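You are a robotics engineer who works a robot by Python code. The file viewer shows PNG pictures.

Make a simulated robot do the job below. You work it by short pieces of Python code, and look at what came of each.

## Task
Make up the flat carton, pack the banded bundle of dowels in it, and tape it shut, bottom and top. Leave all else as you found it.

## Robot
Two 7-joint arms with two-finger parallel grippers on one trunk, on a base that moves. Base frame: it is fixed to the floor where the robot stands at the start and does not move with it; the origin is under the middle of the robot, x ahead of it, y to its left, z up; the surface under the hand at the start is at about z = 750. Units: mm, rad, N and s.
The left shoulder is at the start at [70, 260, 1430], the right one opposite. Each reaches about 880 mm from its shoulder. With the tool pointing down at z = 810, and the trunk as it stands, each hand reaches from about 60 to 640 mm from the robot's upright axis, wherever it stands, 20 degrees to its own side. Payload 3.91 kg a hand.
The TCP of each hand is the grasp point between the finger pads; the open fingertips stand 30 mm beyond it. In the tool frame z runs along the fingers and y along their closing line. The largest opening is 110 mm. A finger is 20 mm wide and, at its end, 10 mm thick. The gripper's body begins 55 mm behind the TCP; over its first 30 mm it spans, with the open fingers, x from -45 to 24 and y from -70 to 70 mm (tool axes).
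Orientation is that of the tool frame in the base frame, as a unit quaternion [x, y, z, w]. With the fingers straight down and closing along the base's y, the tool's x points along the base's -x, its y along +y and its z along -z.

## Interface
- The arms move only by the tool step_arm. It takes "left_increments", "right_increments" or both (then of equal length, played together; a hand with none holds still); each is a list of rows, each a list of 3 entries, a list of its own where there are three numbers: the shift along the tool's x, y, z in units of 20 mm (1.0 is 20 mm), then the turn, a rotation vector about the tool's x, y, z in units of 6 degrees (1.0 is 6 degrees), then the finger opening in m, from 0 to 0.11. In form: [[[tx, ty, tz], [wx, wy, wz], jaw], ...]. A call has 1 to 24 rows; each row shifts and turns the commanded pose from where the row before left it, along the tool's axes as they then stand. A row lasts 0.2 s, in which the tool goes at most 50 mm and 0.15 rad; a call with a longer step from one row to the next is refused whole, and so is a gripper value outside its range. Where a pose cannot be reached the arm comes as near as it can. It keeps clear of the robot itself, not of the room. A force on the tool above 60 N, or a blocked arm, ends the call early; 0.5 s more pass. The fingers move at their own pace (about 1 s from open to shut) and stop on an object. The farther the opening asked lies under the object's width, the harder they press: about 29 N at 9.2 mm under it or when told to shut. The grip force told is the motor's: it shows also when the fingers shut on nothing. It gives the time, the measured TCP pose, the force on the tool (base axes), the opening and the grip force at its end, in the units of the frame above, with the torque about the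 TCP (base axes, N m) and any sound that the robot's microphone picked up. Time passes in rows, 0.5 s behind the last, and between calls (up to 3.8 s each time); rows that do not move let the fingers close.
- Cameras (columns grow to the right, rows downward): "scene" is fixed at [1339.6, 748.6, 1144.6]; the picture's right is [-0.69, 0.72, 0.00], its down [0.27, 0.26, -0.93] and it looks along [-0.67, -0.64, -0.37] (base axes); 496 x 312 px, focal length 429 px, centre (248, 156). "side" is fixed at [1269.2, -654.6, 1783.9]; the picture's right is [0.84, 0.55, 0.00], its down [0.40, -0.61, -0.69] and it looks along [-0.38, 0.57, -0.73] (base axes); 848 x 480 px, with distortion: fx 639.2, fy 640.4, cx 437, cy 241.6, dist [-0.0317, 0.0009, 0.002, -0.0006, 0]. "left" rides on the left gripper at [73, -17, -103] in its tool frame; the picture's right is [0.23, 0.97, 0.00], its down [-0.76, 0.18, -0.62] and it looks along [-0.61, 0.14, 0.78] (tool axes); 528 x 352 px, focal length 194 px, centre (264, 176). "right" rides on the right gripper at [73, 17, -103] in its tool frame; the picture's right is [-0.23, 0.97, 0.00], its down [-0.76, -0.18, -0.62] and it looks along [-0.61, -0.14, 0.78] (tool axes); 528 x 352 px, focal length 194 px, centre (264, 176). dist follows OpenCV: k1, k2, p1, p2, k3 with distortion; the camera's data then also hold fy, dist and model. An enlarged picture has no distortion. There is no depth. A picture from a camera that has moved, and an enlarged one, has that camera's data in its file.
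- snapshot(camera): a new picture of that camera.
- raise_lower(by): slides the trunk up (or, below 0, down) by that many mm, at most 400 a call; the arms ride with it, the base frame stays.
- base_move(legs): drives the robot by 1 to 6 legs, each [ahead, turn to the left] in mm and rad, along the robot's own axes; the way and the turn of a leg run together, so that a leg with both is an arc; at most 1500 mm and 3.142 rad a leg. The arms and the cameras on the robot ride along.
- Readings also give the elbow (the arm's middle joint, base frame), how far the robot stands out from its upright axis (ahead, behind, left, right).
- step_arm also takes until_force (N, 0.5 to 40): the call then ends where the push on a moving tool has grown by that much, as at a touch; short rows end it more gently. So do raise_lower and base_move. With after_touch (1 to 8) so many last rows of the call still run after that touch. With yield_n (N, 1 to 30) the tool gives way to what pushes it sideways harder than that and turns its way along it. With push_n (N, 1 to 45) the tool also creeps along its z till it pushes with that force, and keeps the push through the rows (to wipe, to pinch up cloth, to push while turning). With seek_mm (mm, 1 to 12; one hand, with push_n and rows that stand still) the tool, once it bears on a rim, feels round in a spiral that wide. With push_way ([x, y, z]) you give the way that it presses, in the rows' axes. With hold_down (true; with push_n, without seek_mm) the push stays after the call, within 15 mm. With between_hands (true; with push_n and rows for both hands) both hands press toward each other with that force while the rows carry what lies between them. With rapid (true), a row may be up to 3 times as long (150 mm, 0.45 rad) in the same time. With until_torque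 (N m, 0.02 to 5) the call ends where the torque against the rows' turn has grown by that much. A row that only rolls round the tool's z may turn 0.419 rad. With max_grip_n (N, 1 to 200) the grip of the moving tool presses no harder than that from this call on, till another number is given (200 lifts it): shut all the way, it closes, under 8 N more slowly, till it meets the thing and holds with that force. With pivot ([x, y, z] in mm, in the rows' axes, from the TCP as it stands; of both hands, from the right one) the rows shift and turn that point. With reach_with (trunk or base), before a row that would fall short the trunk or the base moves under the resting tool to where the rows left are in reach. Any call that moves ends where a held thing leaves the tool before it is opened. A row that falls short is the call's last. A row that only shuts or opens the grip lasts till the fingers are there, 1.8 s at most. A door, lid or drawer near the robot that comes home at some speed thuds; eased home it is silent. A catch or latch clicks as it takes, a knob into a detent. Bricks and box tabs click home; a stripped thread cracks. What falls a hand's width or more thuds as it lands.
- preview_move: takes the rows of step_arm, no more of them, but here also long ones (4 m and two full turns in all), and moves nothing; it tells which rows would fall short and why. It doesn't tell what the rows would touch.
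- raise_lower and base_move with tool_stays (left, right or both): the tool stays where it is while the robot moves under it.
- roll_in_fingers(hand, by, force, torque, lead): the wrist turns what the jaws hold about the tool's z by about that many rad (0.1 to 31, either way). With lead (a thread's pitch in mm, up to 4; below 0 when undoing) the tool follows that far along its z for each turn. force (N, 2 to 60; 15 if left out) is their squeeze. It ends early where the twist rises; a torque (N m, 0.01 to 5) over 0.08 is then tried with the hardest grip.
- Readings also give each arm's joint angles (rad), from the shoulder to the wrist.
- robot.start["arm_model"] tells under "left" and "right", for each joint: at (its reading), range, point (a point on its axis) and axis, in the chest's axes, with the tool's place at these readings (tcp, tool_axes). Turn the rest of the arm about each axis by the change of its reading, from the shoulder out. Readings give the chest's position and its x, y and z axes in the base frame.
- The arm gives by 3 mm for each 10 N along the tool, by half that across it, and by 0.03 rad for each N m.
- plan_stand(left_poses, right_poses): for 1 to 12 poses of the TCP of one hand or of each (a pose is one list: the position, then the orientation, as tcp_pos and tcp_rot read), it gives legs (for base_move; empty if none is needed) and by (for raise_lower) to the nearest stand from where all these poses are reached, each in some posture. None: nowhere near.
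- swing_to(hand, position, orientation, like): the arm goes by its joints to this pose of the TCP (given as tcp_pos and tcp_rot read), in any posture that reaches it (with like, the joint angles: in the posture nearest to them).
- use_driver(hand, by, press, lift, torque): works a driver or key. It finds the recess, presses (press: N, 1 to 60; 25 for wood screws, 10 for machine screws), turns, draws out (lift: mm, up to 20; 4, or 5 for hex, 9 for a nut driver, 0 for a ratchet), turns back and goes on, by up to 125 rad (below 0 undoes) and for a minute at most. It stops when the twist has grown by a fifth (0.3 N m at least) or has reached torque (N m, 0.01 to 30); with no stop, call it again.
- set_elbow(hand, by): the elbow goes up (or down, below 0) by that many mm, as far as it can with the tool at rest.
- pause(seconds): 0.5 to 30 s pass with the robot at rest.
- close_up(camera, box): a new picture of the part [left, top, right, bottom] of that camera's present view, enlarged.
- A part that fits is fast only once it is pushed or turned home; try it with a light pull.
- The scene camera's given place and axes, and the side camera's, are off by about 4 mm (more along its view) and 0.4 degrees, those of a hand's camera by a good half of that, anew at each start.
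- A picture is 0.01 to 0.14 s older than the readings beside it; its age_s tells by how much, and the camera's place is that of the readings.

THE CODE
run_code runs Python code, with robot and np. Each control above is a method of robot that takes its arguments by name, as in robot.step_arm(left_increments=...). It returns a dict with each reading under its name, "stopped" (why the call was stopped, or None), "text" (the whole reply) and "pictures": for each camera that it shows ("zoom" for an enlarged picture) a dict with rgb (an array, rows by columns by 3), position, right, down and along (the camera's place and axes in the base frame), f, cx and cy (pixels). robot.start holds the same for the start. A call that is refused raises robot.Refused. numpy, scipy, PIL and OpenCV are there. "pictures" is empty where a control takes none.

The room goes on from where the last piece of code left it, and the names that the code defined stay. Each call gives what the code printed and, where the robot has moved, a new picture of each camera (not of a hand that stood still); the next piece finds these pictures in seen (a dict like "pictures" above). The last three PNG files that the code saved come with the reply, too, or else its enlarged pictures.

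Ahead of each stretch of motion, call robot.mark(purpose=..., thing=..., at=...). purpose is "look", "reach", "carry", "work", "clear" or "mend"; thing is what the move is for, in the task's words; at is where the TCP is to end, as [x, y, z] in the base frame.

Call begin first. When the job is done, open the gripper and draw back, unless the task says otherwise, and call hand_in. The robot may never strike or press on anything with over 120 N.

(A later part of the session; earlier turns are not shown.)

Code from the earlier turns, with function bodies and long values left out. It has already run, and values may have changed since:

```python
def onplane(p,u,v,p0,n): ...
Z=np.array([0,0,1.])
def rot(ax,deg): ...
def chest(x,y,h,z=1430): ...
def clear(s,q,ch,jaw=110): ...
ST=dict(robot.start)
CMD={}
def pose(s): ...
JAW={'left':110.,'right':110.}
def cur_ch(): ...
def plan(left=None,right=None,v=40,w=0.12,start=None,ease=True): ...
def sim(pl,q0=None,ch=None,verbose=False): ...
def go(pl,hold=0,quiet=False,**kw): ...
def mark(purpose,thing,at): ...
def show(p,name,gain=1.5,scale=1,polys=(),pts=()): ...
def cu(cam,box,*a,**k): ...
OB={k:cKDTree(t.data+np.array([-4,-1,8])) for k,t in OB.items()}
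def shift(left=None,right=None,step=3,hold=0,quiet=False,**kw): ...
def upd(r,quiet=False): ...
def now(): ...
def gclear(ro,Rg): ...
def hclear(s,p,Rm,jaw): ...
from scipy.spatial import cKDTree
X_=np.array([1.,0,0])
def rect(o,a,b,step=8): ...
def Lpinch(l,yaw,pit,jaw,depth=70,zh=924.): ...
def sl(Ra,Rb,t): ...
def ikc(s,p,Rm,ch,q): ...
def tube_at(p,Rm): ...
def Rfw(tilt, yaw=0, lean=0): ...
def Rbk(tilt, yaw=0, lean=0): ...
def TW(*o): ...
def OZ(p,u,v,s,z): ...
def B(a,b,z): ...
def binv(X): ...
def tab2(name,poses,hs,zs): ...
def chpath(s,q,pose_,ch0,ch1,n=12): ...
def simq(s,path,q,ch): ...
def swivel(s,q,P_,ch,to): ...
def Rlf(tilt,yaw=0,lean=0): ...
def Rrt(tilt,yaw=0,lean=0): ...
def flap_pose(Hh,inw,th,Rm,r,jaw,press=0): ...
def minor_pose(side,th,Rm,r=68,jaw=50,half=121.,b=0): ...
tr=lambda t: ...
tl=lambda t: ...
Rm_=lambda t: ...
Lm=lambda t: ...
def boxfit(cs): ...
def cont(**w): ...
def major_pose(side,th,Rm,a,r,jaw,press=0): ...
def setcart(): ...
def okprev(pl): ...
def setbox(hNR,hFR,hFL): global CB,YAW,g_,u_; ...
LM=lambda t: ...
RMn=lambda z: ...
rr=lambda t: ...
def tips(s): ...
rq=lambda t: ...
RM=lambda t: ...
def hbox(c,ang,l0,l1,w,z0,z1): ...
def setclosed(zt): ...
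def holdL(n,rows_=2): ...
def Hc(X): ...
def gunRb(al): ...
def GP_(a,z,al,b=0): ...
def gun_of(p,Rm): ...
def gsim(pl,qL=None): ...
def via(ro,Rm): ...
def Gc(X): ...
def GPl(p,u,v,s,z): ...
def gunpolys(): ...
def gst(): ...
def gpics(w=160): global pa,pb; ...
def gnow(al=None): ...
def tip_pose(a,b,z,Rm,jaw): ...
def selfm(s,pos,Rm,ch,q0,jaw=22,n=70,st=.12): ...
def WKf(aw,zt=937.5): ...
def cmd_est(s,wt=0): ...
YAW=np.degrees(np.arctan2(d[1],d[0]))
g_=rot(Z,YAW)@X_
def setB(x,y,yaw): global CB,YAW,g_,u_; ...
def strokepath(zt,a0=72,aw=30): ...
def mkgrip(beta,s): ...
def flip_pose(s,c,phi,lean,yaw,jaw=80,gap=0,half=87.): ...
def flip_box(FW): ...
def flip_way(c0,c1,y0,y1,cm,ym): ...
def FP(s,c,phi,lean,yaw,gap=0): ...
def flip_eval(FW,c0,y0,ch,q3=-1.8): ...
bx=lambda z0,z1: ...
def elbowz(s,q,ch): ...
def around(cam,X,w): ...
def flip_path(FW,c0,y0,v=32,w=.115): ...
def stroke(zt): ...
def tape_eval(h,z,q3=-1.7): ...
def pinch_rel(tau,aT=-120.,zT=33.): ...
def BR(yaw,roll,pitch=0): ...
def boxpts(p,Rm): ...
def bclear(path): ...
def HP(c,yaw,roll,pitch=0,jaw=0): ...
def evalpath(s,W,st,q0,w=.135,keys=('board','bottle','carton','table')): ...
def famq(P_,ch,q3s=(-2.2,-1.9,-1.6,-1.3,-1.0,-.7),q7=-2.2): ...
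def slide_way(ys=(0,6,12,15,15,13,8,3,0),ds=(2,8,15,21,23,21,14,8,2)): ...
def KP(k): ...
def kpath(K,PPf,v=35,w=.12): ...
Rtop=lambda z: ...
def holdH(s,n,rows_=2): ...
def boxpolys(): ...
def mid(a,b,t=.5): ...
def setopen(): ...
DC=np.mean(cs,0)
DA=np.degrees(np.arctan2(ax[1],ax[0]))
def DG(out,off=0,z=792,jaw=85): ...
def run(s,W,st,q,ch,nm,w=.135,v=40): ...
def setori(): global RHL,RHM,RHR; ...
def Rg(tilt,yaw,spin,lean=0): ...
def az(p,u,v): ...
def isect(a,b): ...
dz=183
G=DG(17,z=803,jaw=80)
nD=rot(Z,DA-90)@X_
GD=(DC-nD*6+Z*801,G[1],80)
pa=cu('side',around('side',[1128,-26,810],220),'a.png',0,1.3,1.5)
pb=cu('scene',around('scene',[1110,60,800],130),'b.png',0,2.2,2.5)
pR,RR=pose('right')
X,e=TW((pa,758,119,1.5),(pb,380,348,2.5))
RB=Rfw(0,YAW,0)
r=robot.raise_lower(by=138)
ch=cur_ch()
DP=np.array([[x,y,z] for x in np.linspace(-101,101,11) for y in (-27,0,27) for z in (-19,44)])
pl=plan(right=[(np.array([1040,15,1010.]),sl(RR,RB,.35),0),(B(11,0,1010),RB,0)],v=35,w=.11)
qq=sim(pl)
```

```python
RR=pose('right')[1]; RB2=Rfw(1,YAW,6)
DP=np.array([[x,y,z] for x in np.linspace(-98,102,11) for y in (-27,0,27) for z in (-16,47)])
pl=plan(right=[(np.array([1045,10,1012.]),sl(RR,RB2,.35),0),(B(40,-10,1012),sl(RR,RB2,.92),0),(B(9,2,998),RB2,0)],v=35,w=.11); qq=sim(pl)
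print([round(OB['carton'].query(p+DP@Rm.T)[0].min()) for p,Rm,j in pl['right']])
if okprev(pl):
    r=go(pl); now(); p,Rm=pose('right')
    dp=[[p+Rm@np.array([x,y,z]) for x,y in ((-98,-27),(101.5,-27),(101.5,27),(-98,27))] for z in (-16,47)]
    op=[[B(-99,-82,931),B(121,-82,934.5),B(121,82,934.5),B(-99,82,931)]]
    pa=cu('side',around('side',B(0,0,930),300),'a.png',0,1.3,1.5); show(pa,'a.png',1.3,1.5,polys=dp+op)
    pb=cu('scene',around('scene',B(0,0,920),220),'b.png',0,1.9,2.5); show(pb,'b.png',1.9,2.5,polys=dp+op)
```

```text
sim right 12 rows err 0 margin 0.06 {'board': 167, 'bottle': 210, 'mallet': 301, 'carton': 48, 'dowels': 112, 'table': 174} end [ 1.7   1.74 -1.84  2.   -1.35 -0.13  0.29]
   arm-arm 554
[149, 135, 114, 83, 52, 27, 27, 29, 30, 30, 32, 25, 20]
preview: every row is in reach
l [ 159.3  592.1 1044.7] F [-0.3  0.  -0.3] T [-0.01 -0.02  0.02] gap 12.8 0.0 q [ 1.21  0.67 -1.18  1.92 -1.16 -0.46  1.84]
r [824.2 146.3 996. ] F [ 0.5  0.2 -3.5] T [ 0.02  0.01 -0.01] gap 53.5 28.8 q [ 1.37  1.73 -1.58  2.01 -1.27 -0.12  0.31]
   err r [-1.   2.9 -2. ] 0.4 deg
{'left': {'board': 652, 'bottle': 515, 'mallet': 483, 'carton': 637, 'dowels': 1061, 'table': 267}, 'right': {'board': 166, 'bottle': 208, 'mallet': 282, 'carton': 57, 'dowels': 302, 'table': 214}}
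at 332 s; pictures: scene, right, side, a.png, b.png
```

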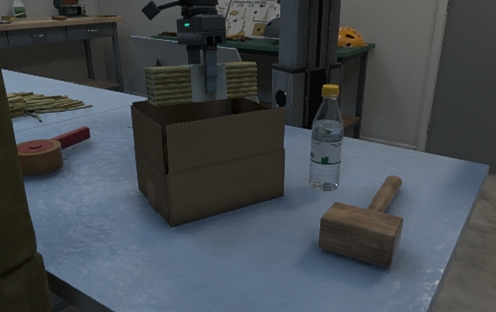

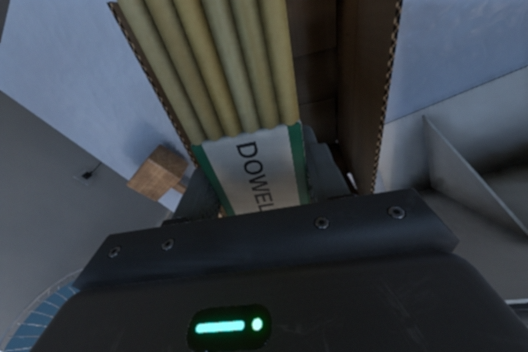

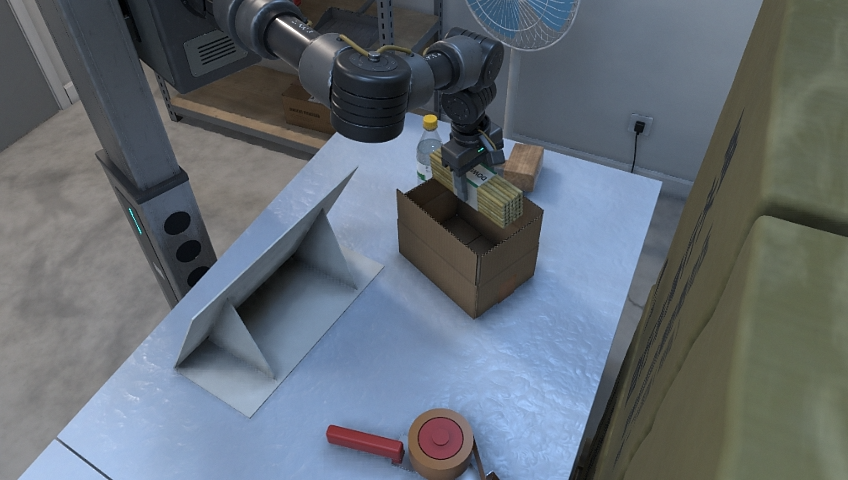

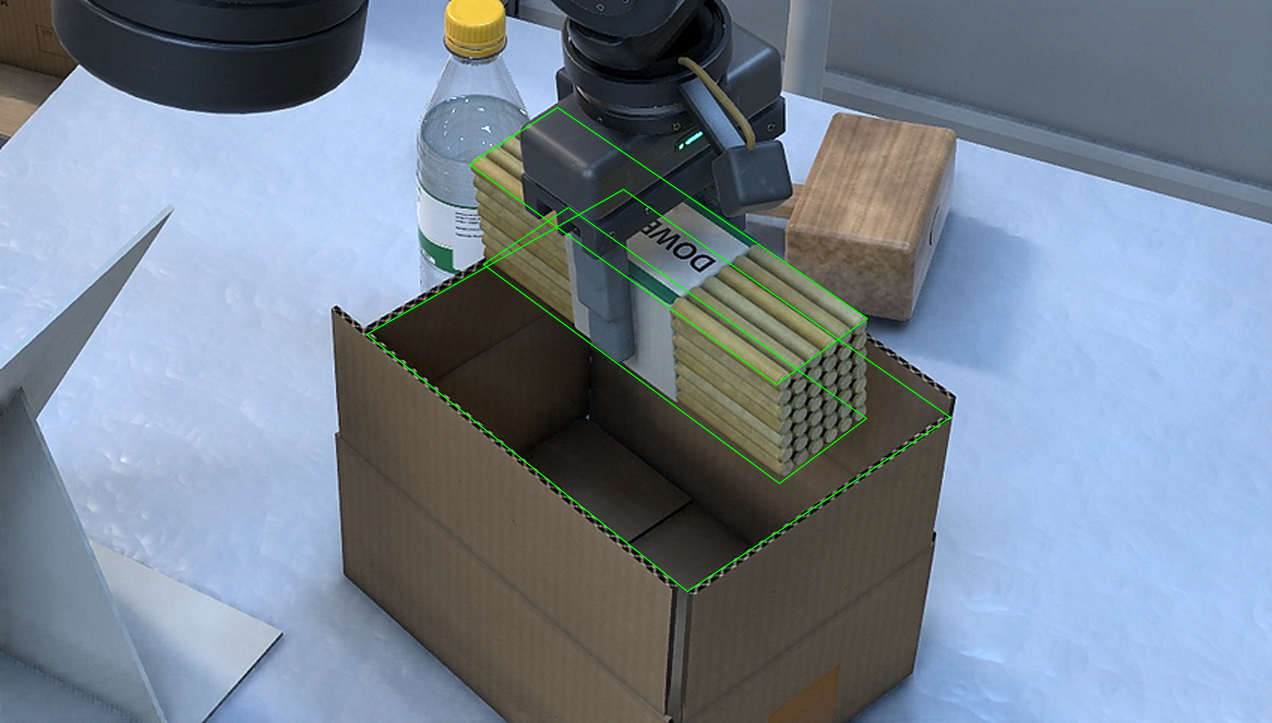

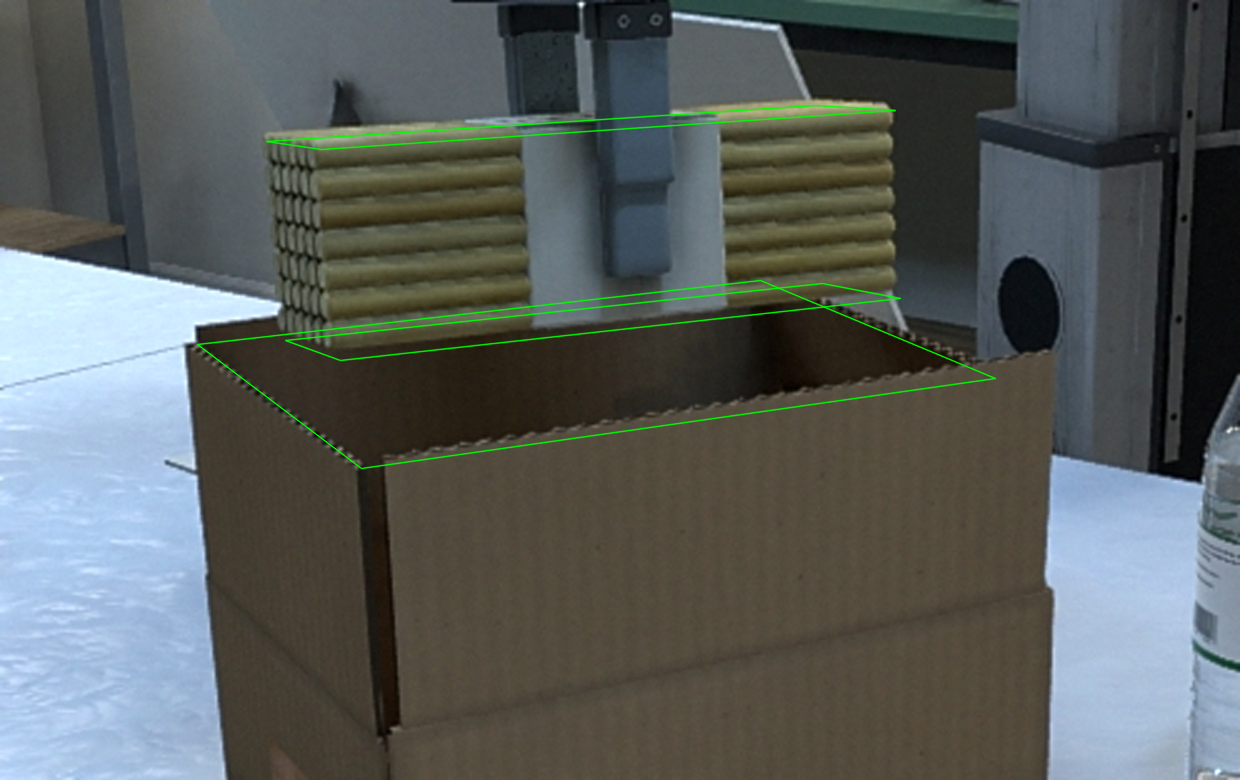

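```python
pl=plan(right=[(B(9,0,930),Rfw(0,YAW,1.5),0),(B(4,0,870),RB,0),(B(0,0,811),RB,0)],v=28); sim(pl); r=go(pl)
if not r['stopped'] and abs(ST['right_force'][2]+3.3)<2:
    r=shift(right=[0,0,-18],step=3,until_force=3.5)
print(binv(pose('right')[0]))
pa=cu('side',around('side',B(0,0,870),300),'a.png',0,1.5,1.5); show(pa,'a.png',1.5,1.5,polys=bx(750,852))
```

```text
sim right 8 rows err 0 margin 0.24 {'board': 162, 'bottle': 162, 'mallet': 216, 'carton': 19, 'dowels': 208, 'table': 30} end [ 1.06  1.41 -1.92  1.65 -0.72 -0.14  0.24]
   arm-arm 554
l [ 159.3  592.2 1044.8] F [0.7 0.2 0.9] T [-0.02 -0.03 -0.02] gap 12.8 0.1 q [ 1.21  0.67 -1.18  1.92 -1.16 -0.46  1.84]
r [816.1 143.  812.6] F [ 0.9  0.6 -4.4] T [ 0.02 -0.07 -0.01] gap 53.5 29.1 q [ 1.01  1.43 -1.85  1.67 -0.74 -0.15  0.23]
   err r [ 0.1 -1.   1.6] 0.3 deg
l [ 159.5  592.1 1044.7] F [0.  0.9 0.3] T [ 0.    0.02 -0.01] gap 12.8 0.2 q [ 1.21  0.67 -1.18  1.92 -1.16 -0.46  1.84]
r [816.  141.1 803.2] F [ 0.  -0.1 -3. ] T [-0.01  0.   -0.03] gap 53.5 29.7 q [ 0.98  1.41 -1.86  1.64 -0.7  -0.14  0.23]
  | stopped in row 5 (right hand): the force on the tool changed by as much as was asked; the commanded pose now lies on the row's line, as far along as the tool got
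STOPPED stopped in row 5 (right hand): the force on the tool changed by as much as was asked; the commanded pose now lies on the row's line, as far along as the tool got
[  0.8  -2.8 803.2]
at 336 s; pictures: scene, right, side, a.png
```

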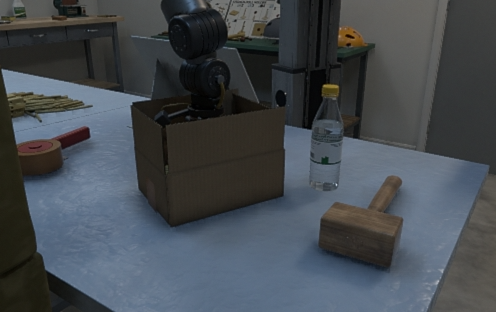

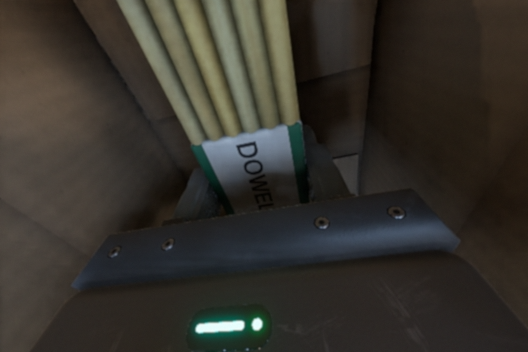

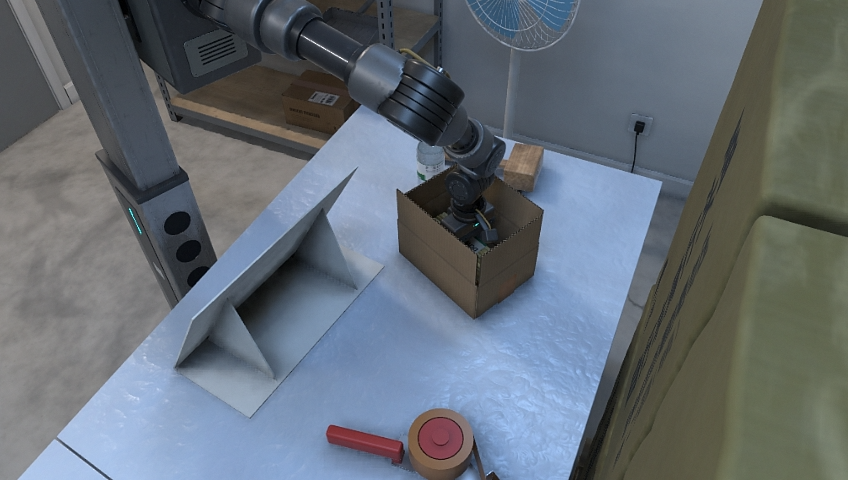

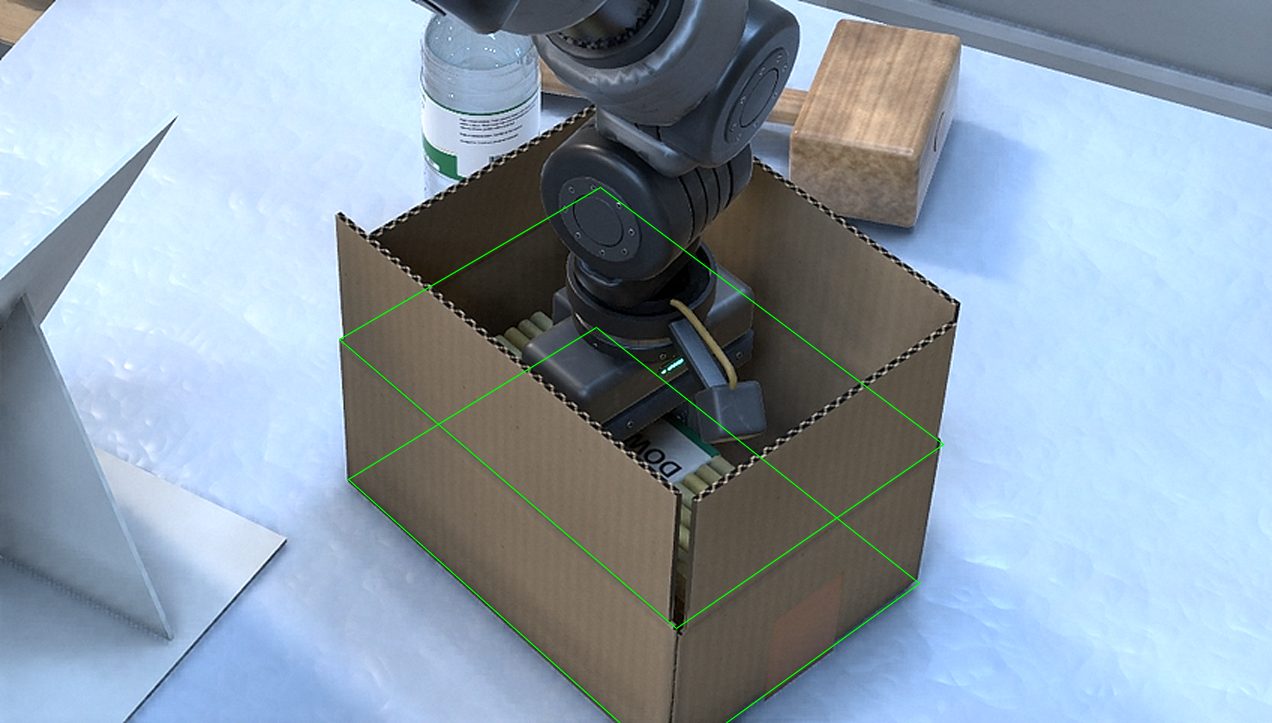

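```python
pR,RR=pose('right'); mark('clear','bundle of dowels',B(0,0,975))
r=robot.step_arm(right_increments=[[[0,0,0],[0,0,0],.068]]); upd(r); JAW['right']=68
A=Rm_(-14); Rap=(A[0]+Z*32,A[1],50); print(binv(Rap[0]))
pl=plan(right=[(B(0,0,880),RB,68),(B(15,0,975),Rfw(6,YAW,0),62),(B(80,-3,992),Rfw(18,YAW,0),55),Rap],v=38); qq=sim(pl)
for H in (60,45,29):
    q,e=chpath('right',qq['right'],Rap,(169,0,77,1307),(169,0,H,1307),20); print(H,q.round(2),round(e),clear('right',q,chest(169,0,H,1307),80)['board'],clear('left',np.array(ST['left_joint angles']),chest(169,0,H,1307),12))
if okprev(pl):
    mark('reach','far short flap',Rap[0]); r=go(pl); now()
    pa=cu('side',around('side',B(0,0,870),300),'a.png',0,1.5,1.5); show(pa,'a.png',1.5,1.5,polys=bx(750,852))
```

```text
l [ 158.7  591.3 1044.6] F [-0.5 -0.6  0.3] T [-0.01  0.01 -0.05] gap 12.8 0.1 q [ 1.21  0.67 -1.18  1.92 -1.16 -0.46  1.84]
r [815.5 140.7 802.9] F [ 0.9  0.3 -0.6] T [-0.02 -0.01  0.02] gap 67.9 0.1 q [ 0.98  1.41 -1.86  1.64 -0.7  -0.14  0.23]
  | left_mean force: [0.14, -0.1, 0.03] / right_mean force: [0.2, -0.13, -0.71]
[132.2  -6.  968.8]
sim right 9 rows err 0 margin 0.05 {'board': 158, 'bottle': 163, 'mallet': 219, 'carton': 15, 'dowels': 185, 'table': 43} end [ 1.26  1.65 -1.64  1.74 -1.26 -0.47  0.14]
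   arm-arm 554
60 [ 1.35  1.18 -1.58  1.54 -1.41 -0.51  0.13] 0 227 {'board': 556, 'bottle': 373, 'mallet': 351, 'carton': 487, 'dowels': 908, 'table': 267}
45 [ 1.41  0.74 -1.59  1.24 -1.4  -0.51 -0.01] 0 216 {'board': 453, 'bottle': 234, 'mallet': 255, 'carton': 343, 'dowels': 760, 'table': 267}
29 [ 1.44  0.22 -1.66  0.71 -1.27 -0.41 -0.32] 0 191 {'board': 331, 'bottle': 97, 'mallet': 225, 'carton': 190, 'dowels': 604, 'table': 267}
preview: every row is in reach
l [ 158.7  591.3 1044.7] F [ 0.1 -0.3  0. ] T [0.   0.02 0.01] gap 12.8 0.1 q [ 1.21  0.67 -1.18  1.92 -1.16 -0.46  1.84]
r [945.6 103.6 969.6] F [ 0.1 -0.4 -0.4] T [ 0.03  0.   -0.02] gap 49.7 0.1 q [ 1.15  1.64 -1.53  1.72 -1.25 -0.46  0.13]
   err r [4.1 1.8 0.8] 0.3 deg
{'left': {'board': 652, 'bottle': 515, 'mallet': 483, 'carton': 637, 'dowels': 1061, 'table': 267}, 'right': {'board': 231, 'bottle': 280, 'mallet': 348, 'carton': 18, 'dowels': 183, 'table': 189}}
at 339 s; pictures: scene, right, side, a.png
```

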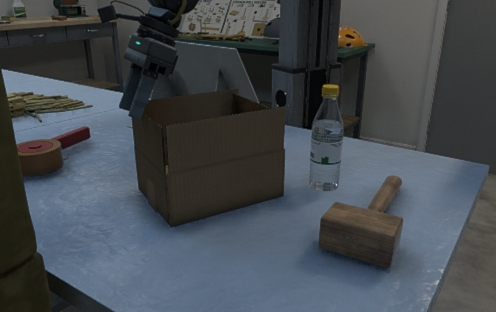

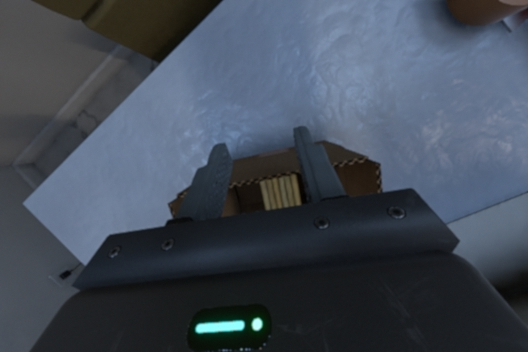

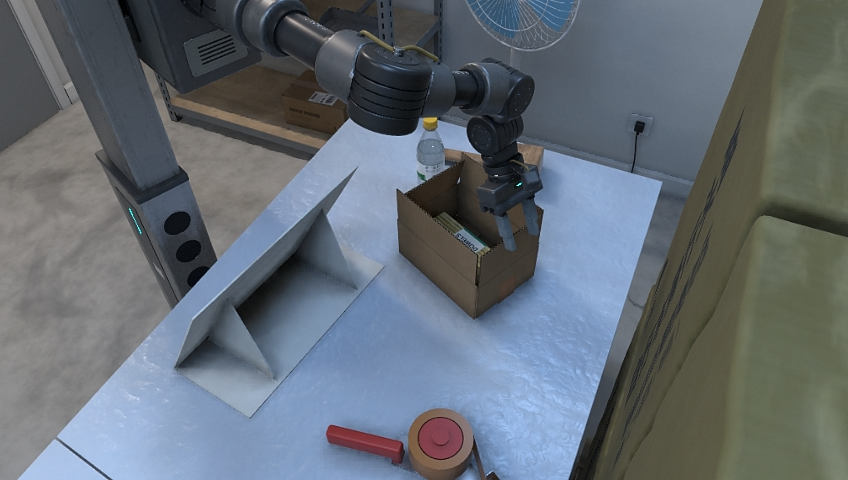

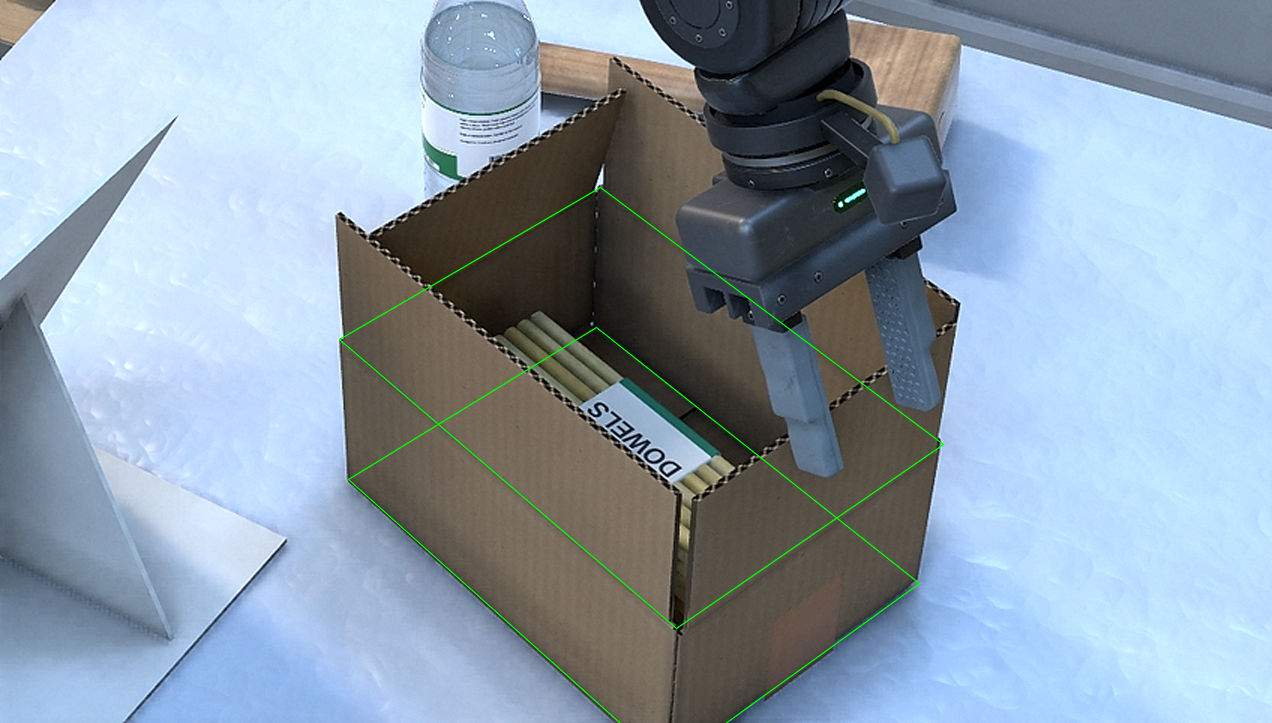

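```python
RLm=Rg(33,YAW+4,-4)
Lm2=lambda t: minor_pose(-1,t,Rg(np.interp(t,[0,108],[33,28]),YAW+4*(1-t/108),-4*(1-t/108)),jaw=12,b=np.interp(t,[0,40,80],[-12,-6,0]),r=np.interp(t,[0,45,108],[74,72,72]))
mark('reach','near short flap',Lm2(0)[0])
r=robot.base_move(legs=[[0,float(np.radians(-47.5))]],tool_stays='right'); upd(r); now(); print(ST['robot x, y, heading'],cur_ch()[0])
pa=cu('side',around('side',B(0,0,870),330),'a.png',0,1.3,1.5); show(pa,'a.png',1.3,1.5,polys=bx(750,852))
```

```text
l [ 602.3  403.  1045.7] F [0.  0.5 0.5] T [-0.01 -0.01  0.03] gap 12.8 0.1 q [ 1.21  0.66 -1.17  1.92 -1.17 -0.46  1.84]
r [944.5  98.6 968.4] F [ 0.6  1.1 -0.2] T [-0.02 -0.01  0.  ] gap 49.7 0.0 q [ 1.44  0.21 -1.64  0.66 -1.27 -0.41 -0.36]
{'left': {'board': 327, 'bottle': 92, 'mallet': 225, 'carton': 186, 'dowels': 599, 'table': 267}, 'right': {'board': 190, 'bottle': 283, 'mallet': 351, 'carton': 19, 'dowels': 183, 'table': 190}}
[168.0, -2.0, 0.504] [ 168.8   -1.5 1306. ]
at 346 s; pictures: scene, right, left, side, a.png
```

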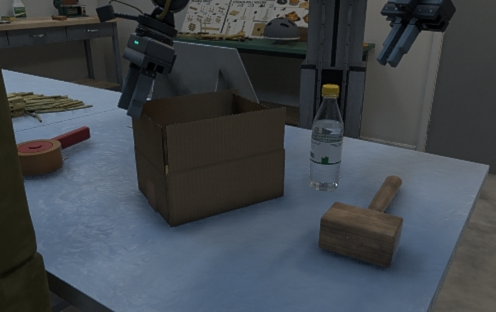

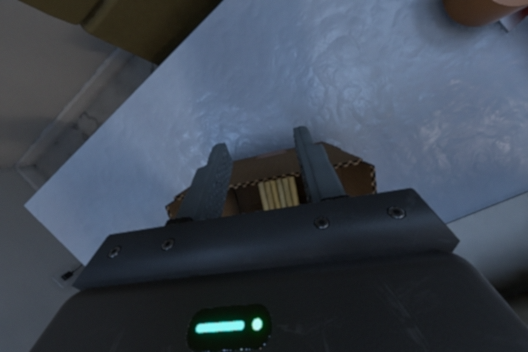

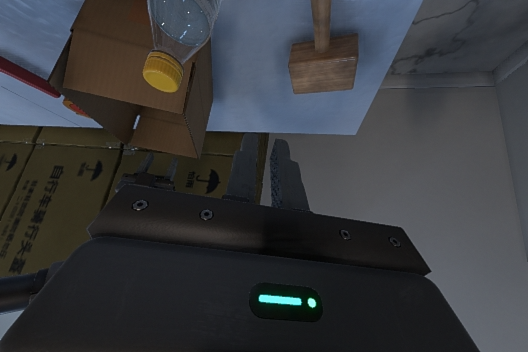

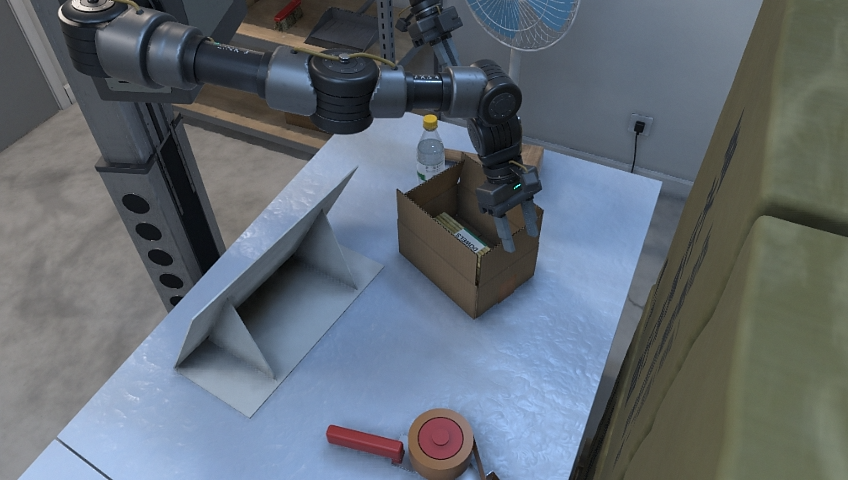

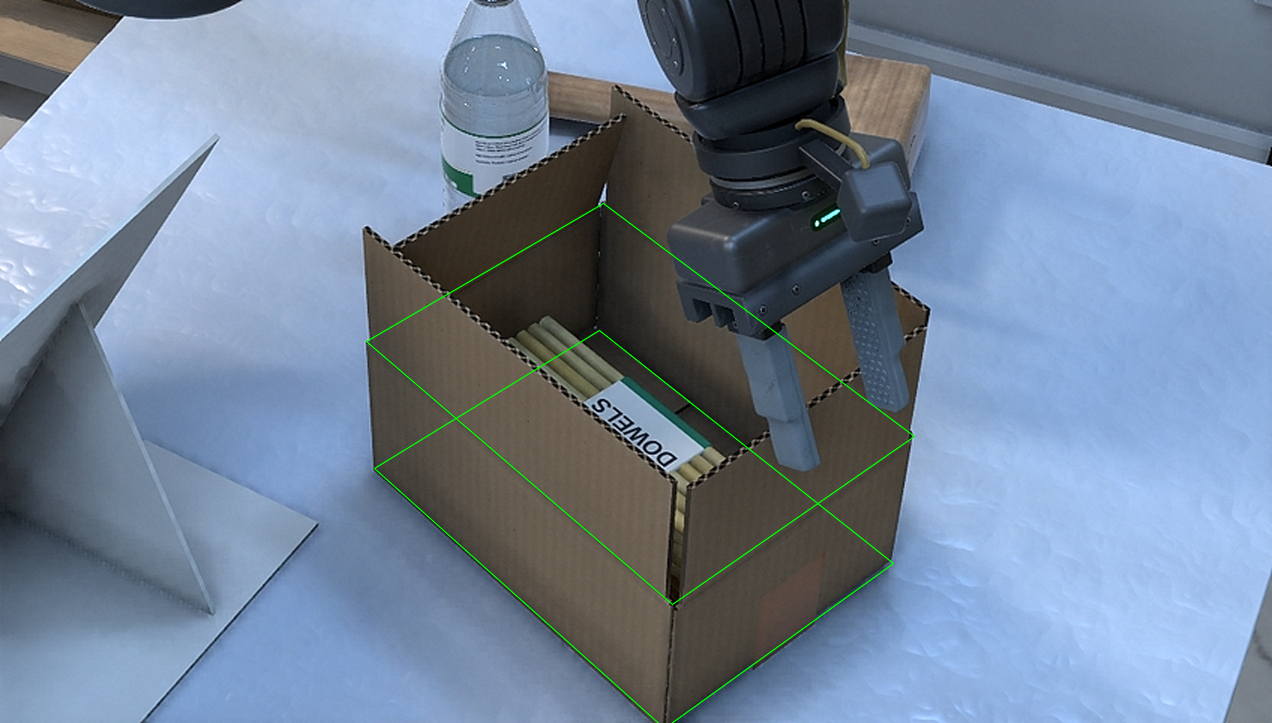

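```python
Rm2=lambda t: minor_pose(1,t,Rfw(tr(t),YAW,0),b=np.interp(t,[0,70],[-8,0]),r=np.interp(t,[0,30,108],[72,70,71]))
setcart=lambda: OB.__setitem__('carton',cKDTree(np.vstack([rect(B(-117,sy*85.5,750),g_*234,Z*188) for sy in (-1,1)])))
L0=(*pose('left'),12); LA=Lm2(6)
pl1=plan(left=[(np.array([650,275,1055.]),sl(L0[1],LA[1],.5),12),(LA[0]+[-8,2,70],LA[1],12),LA],right=[(*pose('right'),50),(*pose('right'),50),Rm2(-10)],v=35); qq=sim(pl1)
setcart()
TH=[(22,2),(33,14),(48,35),(64,56),(80,76),(95,94),(108,108)]
pl2=plan(left=[Lm2(a) for a,b in TH],right=[Rm2(b) for a,b in TH],start={s:pl1[s][-1] for s in pl1},v=13); sim(pl2,q0=qq)
okprev({s:pl1[s]+pl2[s][1:] for s in pl1})
```

```text
sim left 11 rows err 0 margin 0.11 {'board': 71, 'bottle': 49, 'mallet': 229, 'carton': -3, 'dowels': 410, 'table': 165} end [ 1.17  0.04 -1.46  1.53 -1.1  -0.75  1.97]
sim right 11 rows err 0 margin 0.20 {'board': 173, 'bottle': 263, 'mallet': 331, 'carton': 3, 'dowels': 169, 'table': 163} end [ 1.4   0.2  -1.65  0.67 -1.22 -0.43 -0.35]
   arm-arm 155
sim left 13 rows err 0 margin 0.24 {'board': 70, 'bottle': 51, 'mallet': 204, 'carton': 19, 'dowels': 328, 'table': 87} end [ 1.13 -0.16 -1.54  0.93 -0.84 -0.48  1.6 ]
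sim right 13 rows err 0 margin 0.13 {'board': 120, 'bottle': 175, 'mallet': 248, 'carton': 19, 'dowels': 173, 'table': 82} end [ 1.26  0.16 -1.64  0.75 -1.19 -0.48 -0.22]
   arm-arm 33
preview: every row is in reach
at 346 s; pictures: scene, side
```

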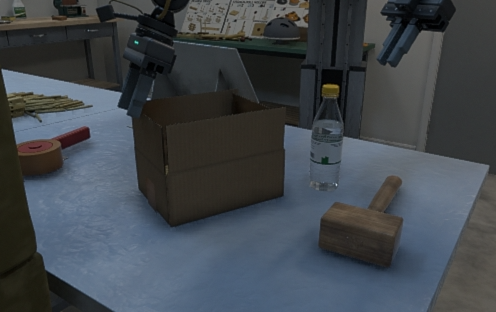

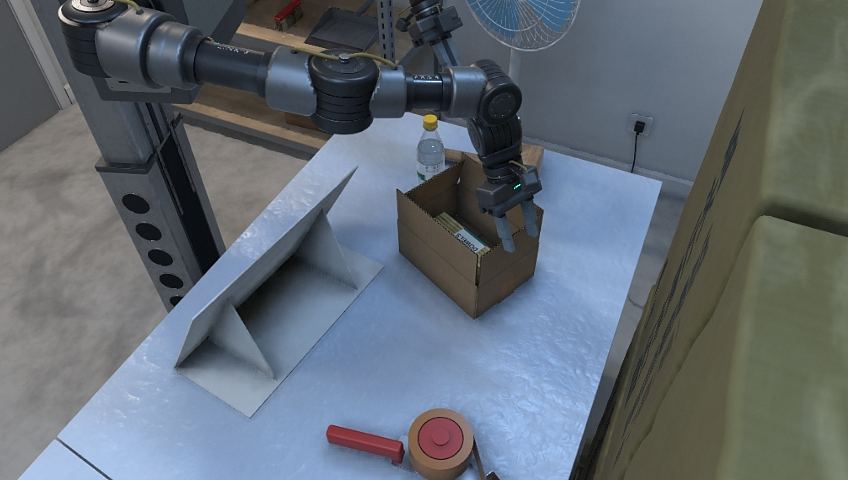

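```python
Lm2=lambda t: minor_pose(-1,t,Rg(33,YAW+4*(1-t/108),-4*(1-t/108)),jaw=12,b=np.interp(t,[0,40,80],[-12,-6,0]),r=np.interp(t,[0,45,108],[74,72,72]))
r=go(pl1); now()
if not r['stopped']:
    pl2=plan(left=[Lm2(a) for a,b in TH],right=[Rm2(b) for a,b in TH],v=12); sim(pl2)
    mark('work','short top flaps',Rm2(108)[0]); r=go(pl2); now(); print(tips('left'),tips('right'))
    pa=cu('side',around('side',B(0,0,870),300),'a.png',0,1.4,1.5); show(pa,'a.png',1.4,1.5,polys=bx(750,852))
```

```text
l [680.2 170.7 945.9] F [-0.7 -0.7 -0.2] T [ 0.02 -0.02  0.02] gap 12.8 0.0 q [ 1.27  0.03 -1.61  1.54 -1.02 -0.67  2.06]
r [939.6 100.5 944.4] F [-0.3 -0.1 -0.1] T [-0.02  0.   -0.01] gap 49.7 0.1 q [ 1.4   0.2  -1.65  0.65 -1.22 -0.42 -0.36]
   err l [ 1.8 -0.1  1.1] 0.5 deg
   err r [ 1.4 -0.2  1.6] 0.3 deg
{'left': {'board': 72, 'bottle': 49, 'mallet': 253, 'carton': 56, 'dowels': 408, 'table': 166}, 'right': {'board': 173, 'bottle': 264, 'mallet': 332, 'carton': 38, 'dowels': 170, 'table': 164}}
sim left 14 rows err 0 margin 0.29 {'board': 70, 'bottle': 51, 'mallet': 201, 'carton': 18, 'dowels': 328, 'table': 87} end [ 1.17 -0.11 -1.71  1.05 -0.69 -0.45  1.71]
sim right 14 rows err 0 margin 0.12 {'board': 120, 'bottle': 175, 'mallet': 248, 'carton': 19, 'dowels': 173, 'table': 82} end [ 1.26  0.16 -1.64  0.76 -1.19 -0.48 -0.22]
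   arm-arm 40
l [746.3 164.1 864.7] F [1.3 0.2 4. ] T [-0.04 -0.02  0.  ] gap 12.8 0.1 q [ 1.16 -0.11 -1.68  1.04 -0.7  -0.46  1.68]
r [865.3 132.4 863.6] F [-2.  -0.1  2.7] T [0.02 0.06 0.03] gap 49.6 0.0 q [ 1.26  0.15 -1.63  0.74 -1.19 -0.48 -0.22]
   err l [-0.5  0.3 -1. ] 0.6 deg
   err r [-0.4  2.7  0.5] 0.1 deg
{'left': {'board': 103, 'bottle': 55, 'mallet': 201, 'carton': 18, 'dowels': 328, 'table': 84}, 'right': {'board': 119, 'bottle': 173, 'mallet': 246, 'carton': 17, 'dowels': 211, 'table': 83}}
[[-64.8, -6.5, 834.1], [-64.8, -16.5, 834.1], [-64.6, 6.3, 834.0], [-64.6, 16.3, 834.0]] [[52.0, 27.3, 832.0], [52.0, 37.3, 832.0], [51.9, -22.3, 832.0], [51.8, -32.3, 832.0]]
at 352 s; pictures: scene, right, left, side, a.png
```

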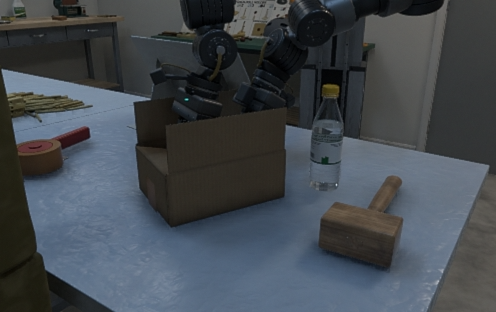

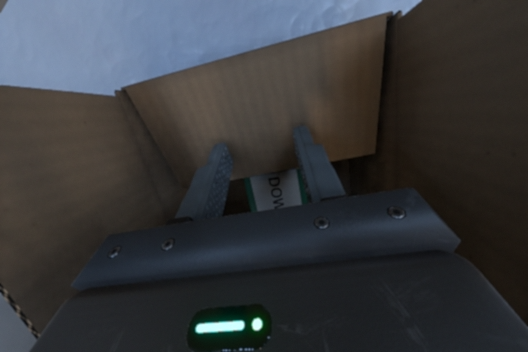

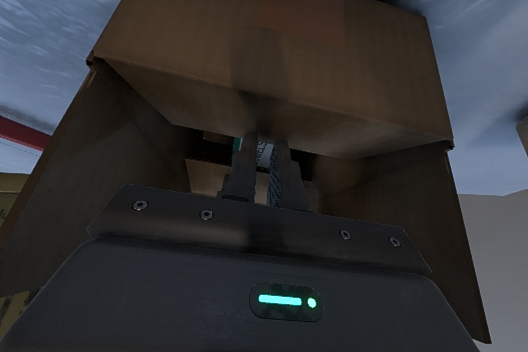

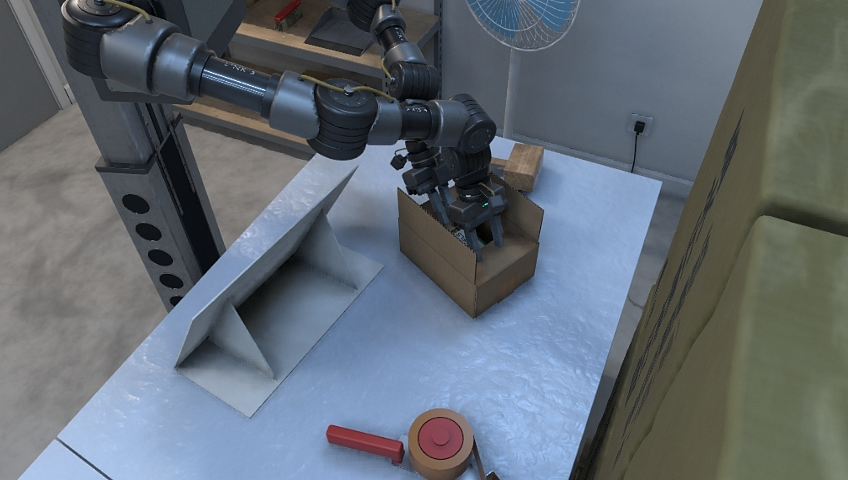

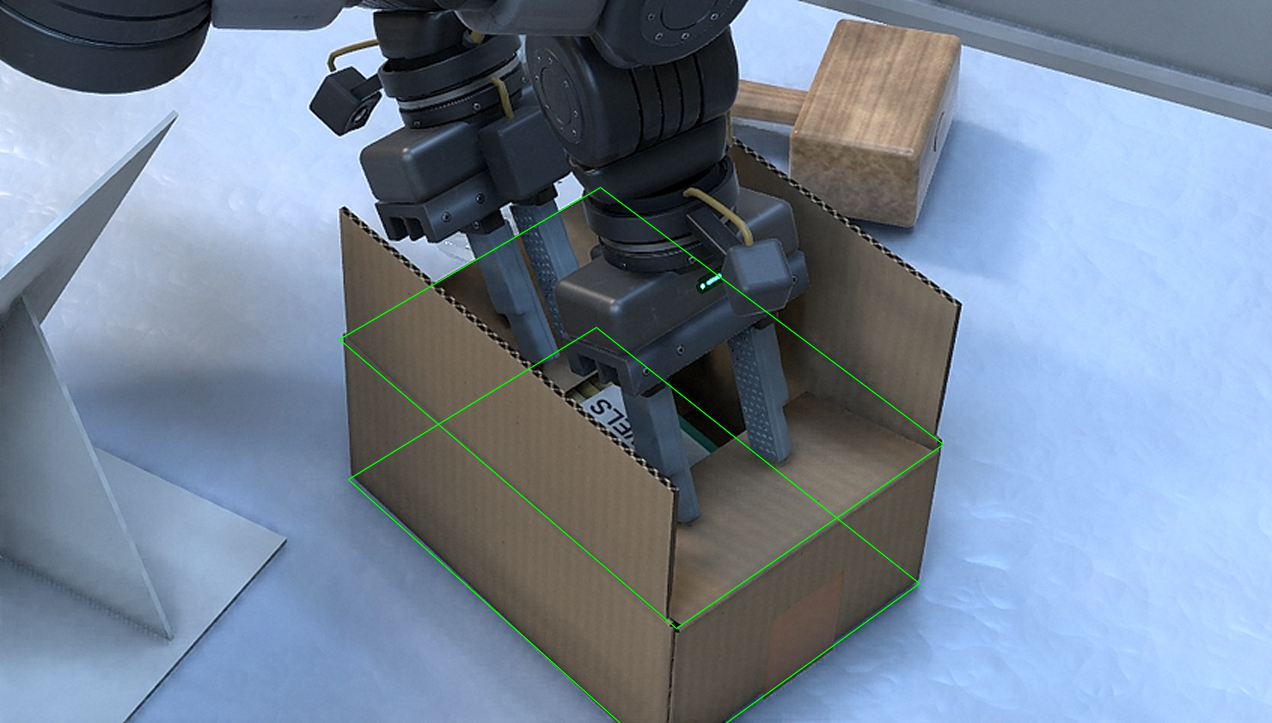

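```python
RHL=Rbk(36,YAW-45); print(binv(LM(-12)[0]),binv(LM(90)[0]),hclear('left',*LM(90)))
a=Lm2(50); b=Rm2(50); Rh=RMn(925)
WL=[Lm2(80),a,(B(-70,20,985),sl(a[1],RHL,.25),16),(B(-30,105,990),RHL,32)]
WR=[Rm2(80),b,(B(40,-10,965),sl(b[1],Rh[1],.2),65),Rh]
pl=plan(left=WL,right=WR,start={s:CMD[s] for s in CMD},v=22,w=.125); qq=sim(pl)
q3={}
for s,P_ in (('left',WL[-1]),('right',Rh)):
    q3[s],e=chpath(s,qq[s],P_,(169,0,29,1306),(169,0,16,1306)); print(s,q3[s].round(2),round(e))
c16=chest(169,0,16,1306)
plx=plan(left=[(LM(-14)[0]+Z*25,RHL,32),LM(-12)],right=[RMn(890),RMn(840)],start={'left':WL[-1],'right':Rh},v=20); q4=sim(plx,q0=q3,ch=c16)
ply=plan(left=[LM(t) for t in (0,20,40,60,75,90)],right=[RMn(840)]*6,start={s:plx[s][-1] for s in plx},v=14); q5=sim(ply,q0=q4,ch=c16)
okprev(pl)
```

```text
[ -8.5 138.9 943.9] [ -8.5  46.1 885.1] {'board': 197, 'bottle': 70, 'mallet': 142, 'carton': -17, 'dowels': 264}
sim left 19 rows err 0 margin 0.09 {'board': 78, 'bottle': 54, 'mallet': 207, 'carton': 19, 'dowels': 330, 'table': 96} end [ 1.43 -0.31 -2.28  0.24 -0.49  0.97  1.25]
sim right 19 rows err 0 margin 0.01 {'board': 113, 'bottle': 174, 'mallet': 252, 'carton': 19, 'dowels': 213, 'table': 94} end [ 1.36  0.43 -1.46  1.26 -1.43 -0.19  1.57]
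   arm-arm 33
left [ 1.29  0.18 -1.15  0.72 -1.2   0.04  0.63] 0
right [ 1.41  0.04 -1.56  0.81 -1.37 -0.09  1.32] 0
sim left 6 rows err 0 margin 0.24 {'board': 251, 'bottle': 118, 'mallet': 159, 'carton': 20, 'dowels': 312, 'table': 165} end [ 1.37 -0.03 -1.95  0.27 -0.78  0.77  0.86]
sim right 6 rows err 0 margin 0.11 {'board': 107, 'bottle': 166, 'mallet': 272, 'carton': 12, 'dowels': 217, 'table': 89} end [ 1.29 -0.05 -1.66  0.58 -1.2  -0.05  1.18]
   arm-arm 98
sim left 10 rows err 0 margin 0.03 {'board': 197, 'bottle': 70, 'mallet': 142, 'carton': -17, 'dowels': 264, 'table': 106} end [ 1.23 -0.16 -1.4   0.12 -0.99  0.32  0.45]
sim right 10 rows err 0 margin 0.26 {'board': 113, 'bottle': 166, 'mallet': 272, 'carton': 12, 'dowels': 217, 'table': 89} end [ 1.29 -0.05 -1.66  0.58 -1.2  -0.05  1.18]
   arm-arm 41
preview: every row is in reach
at 352 s; pictures: scene, side
```

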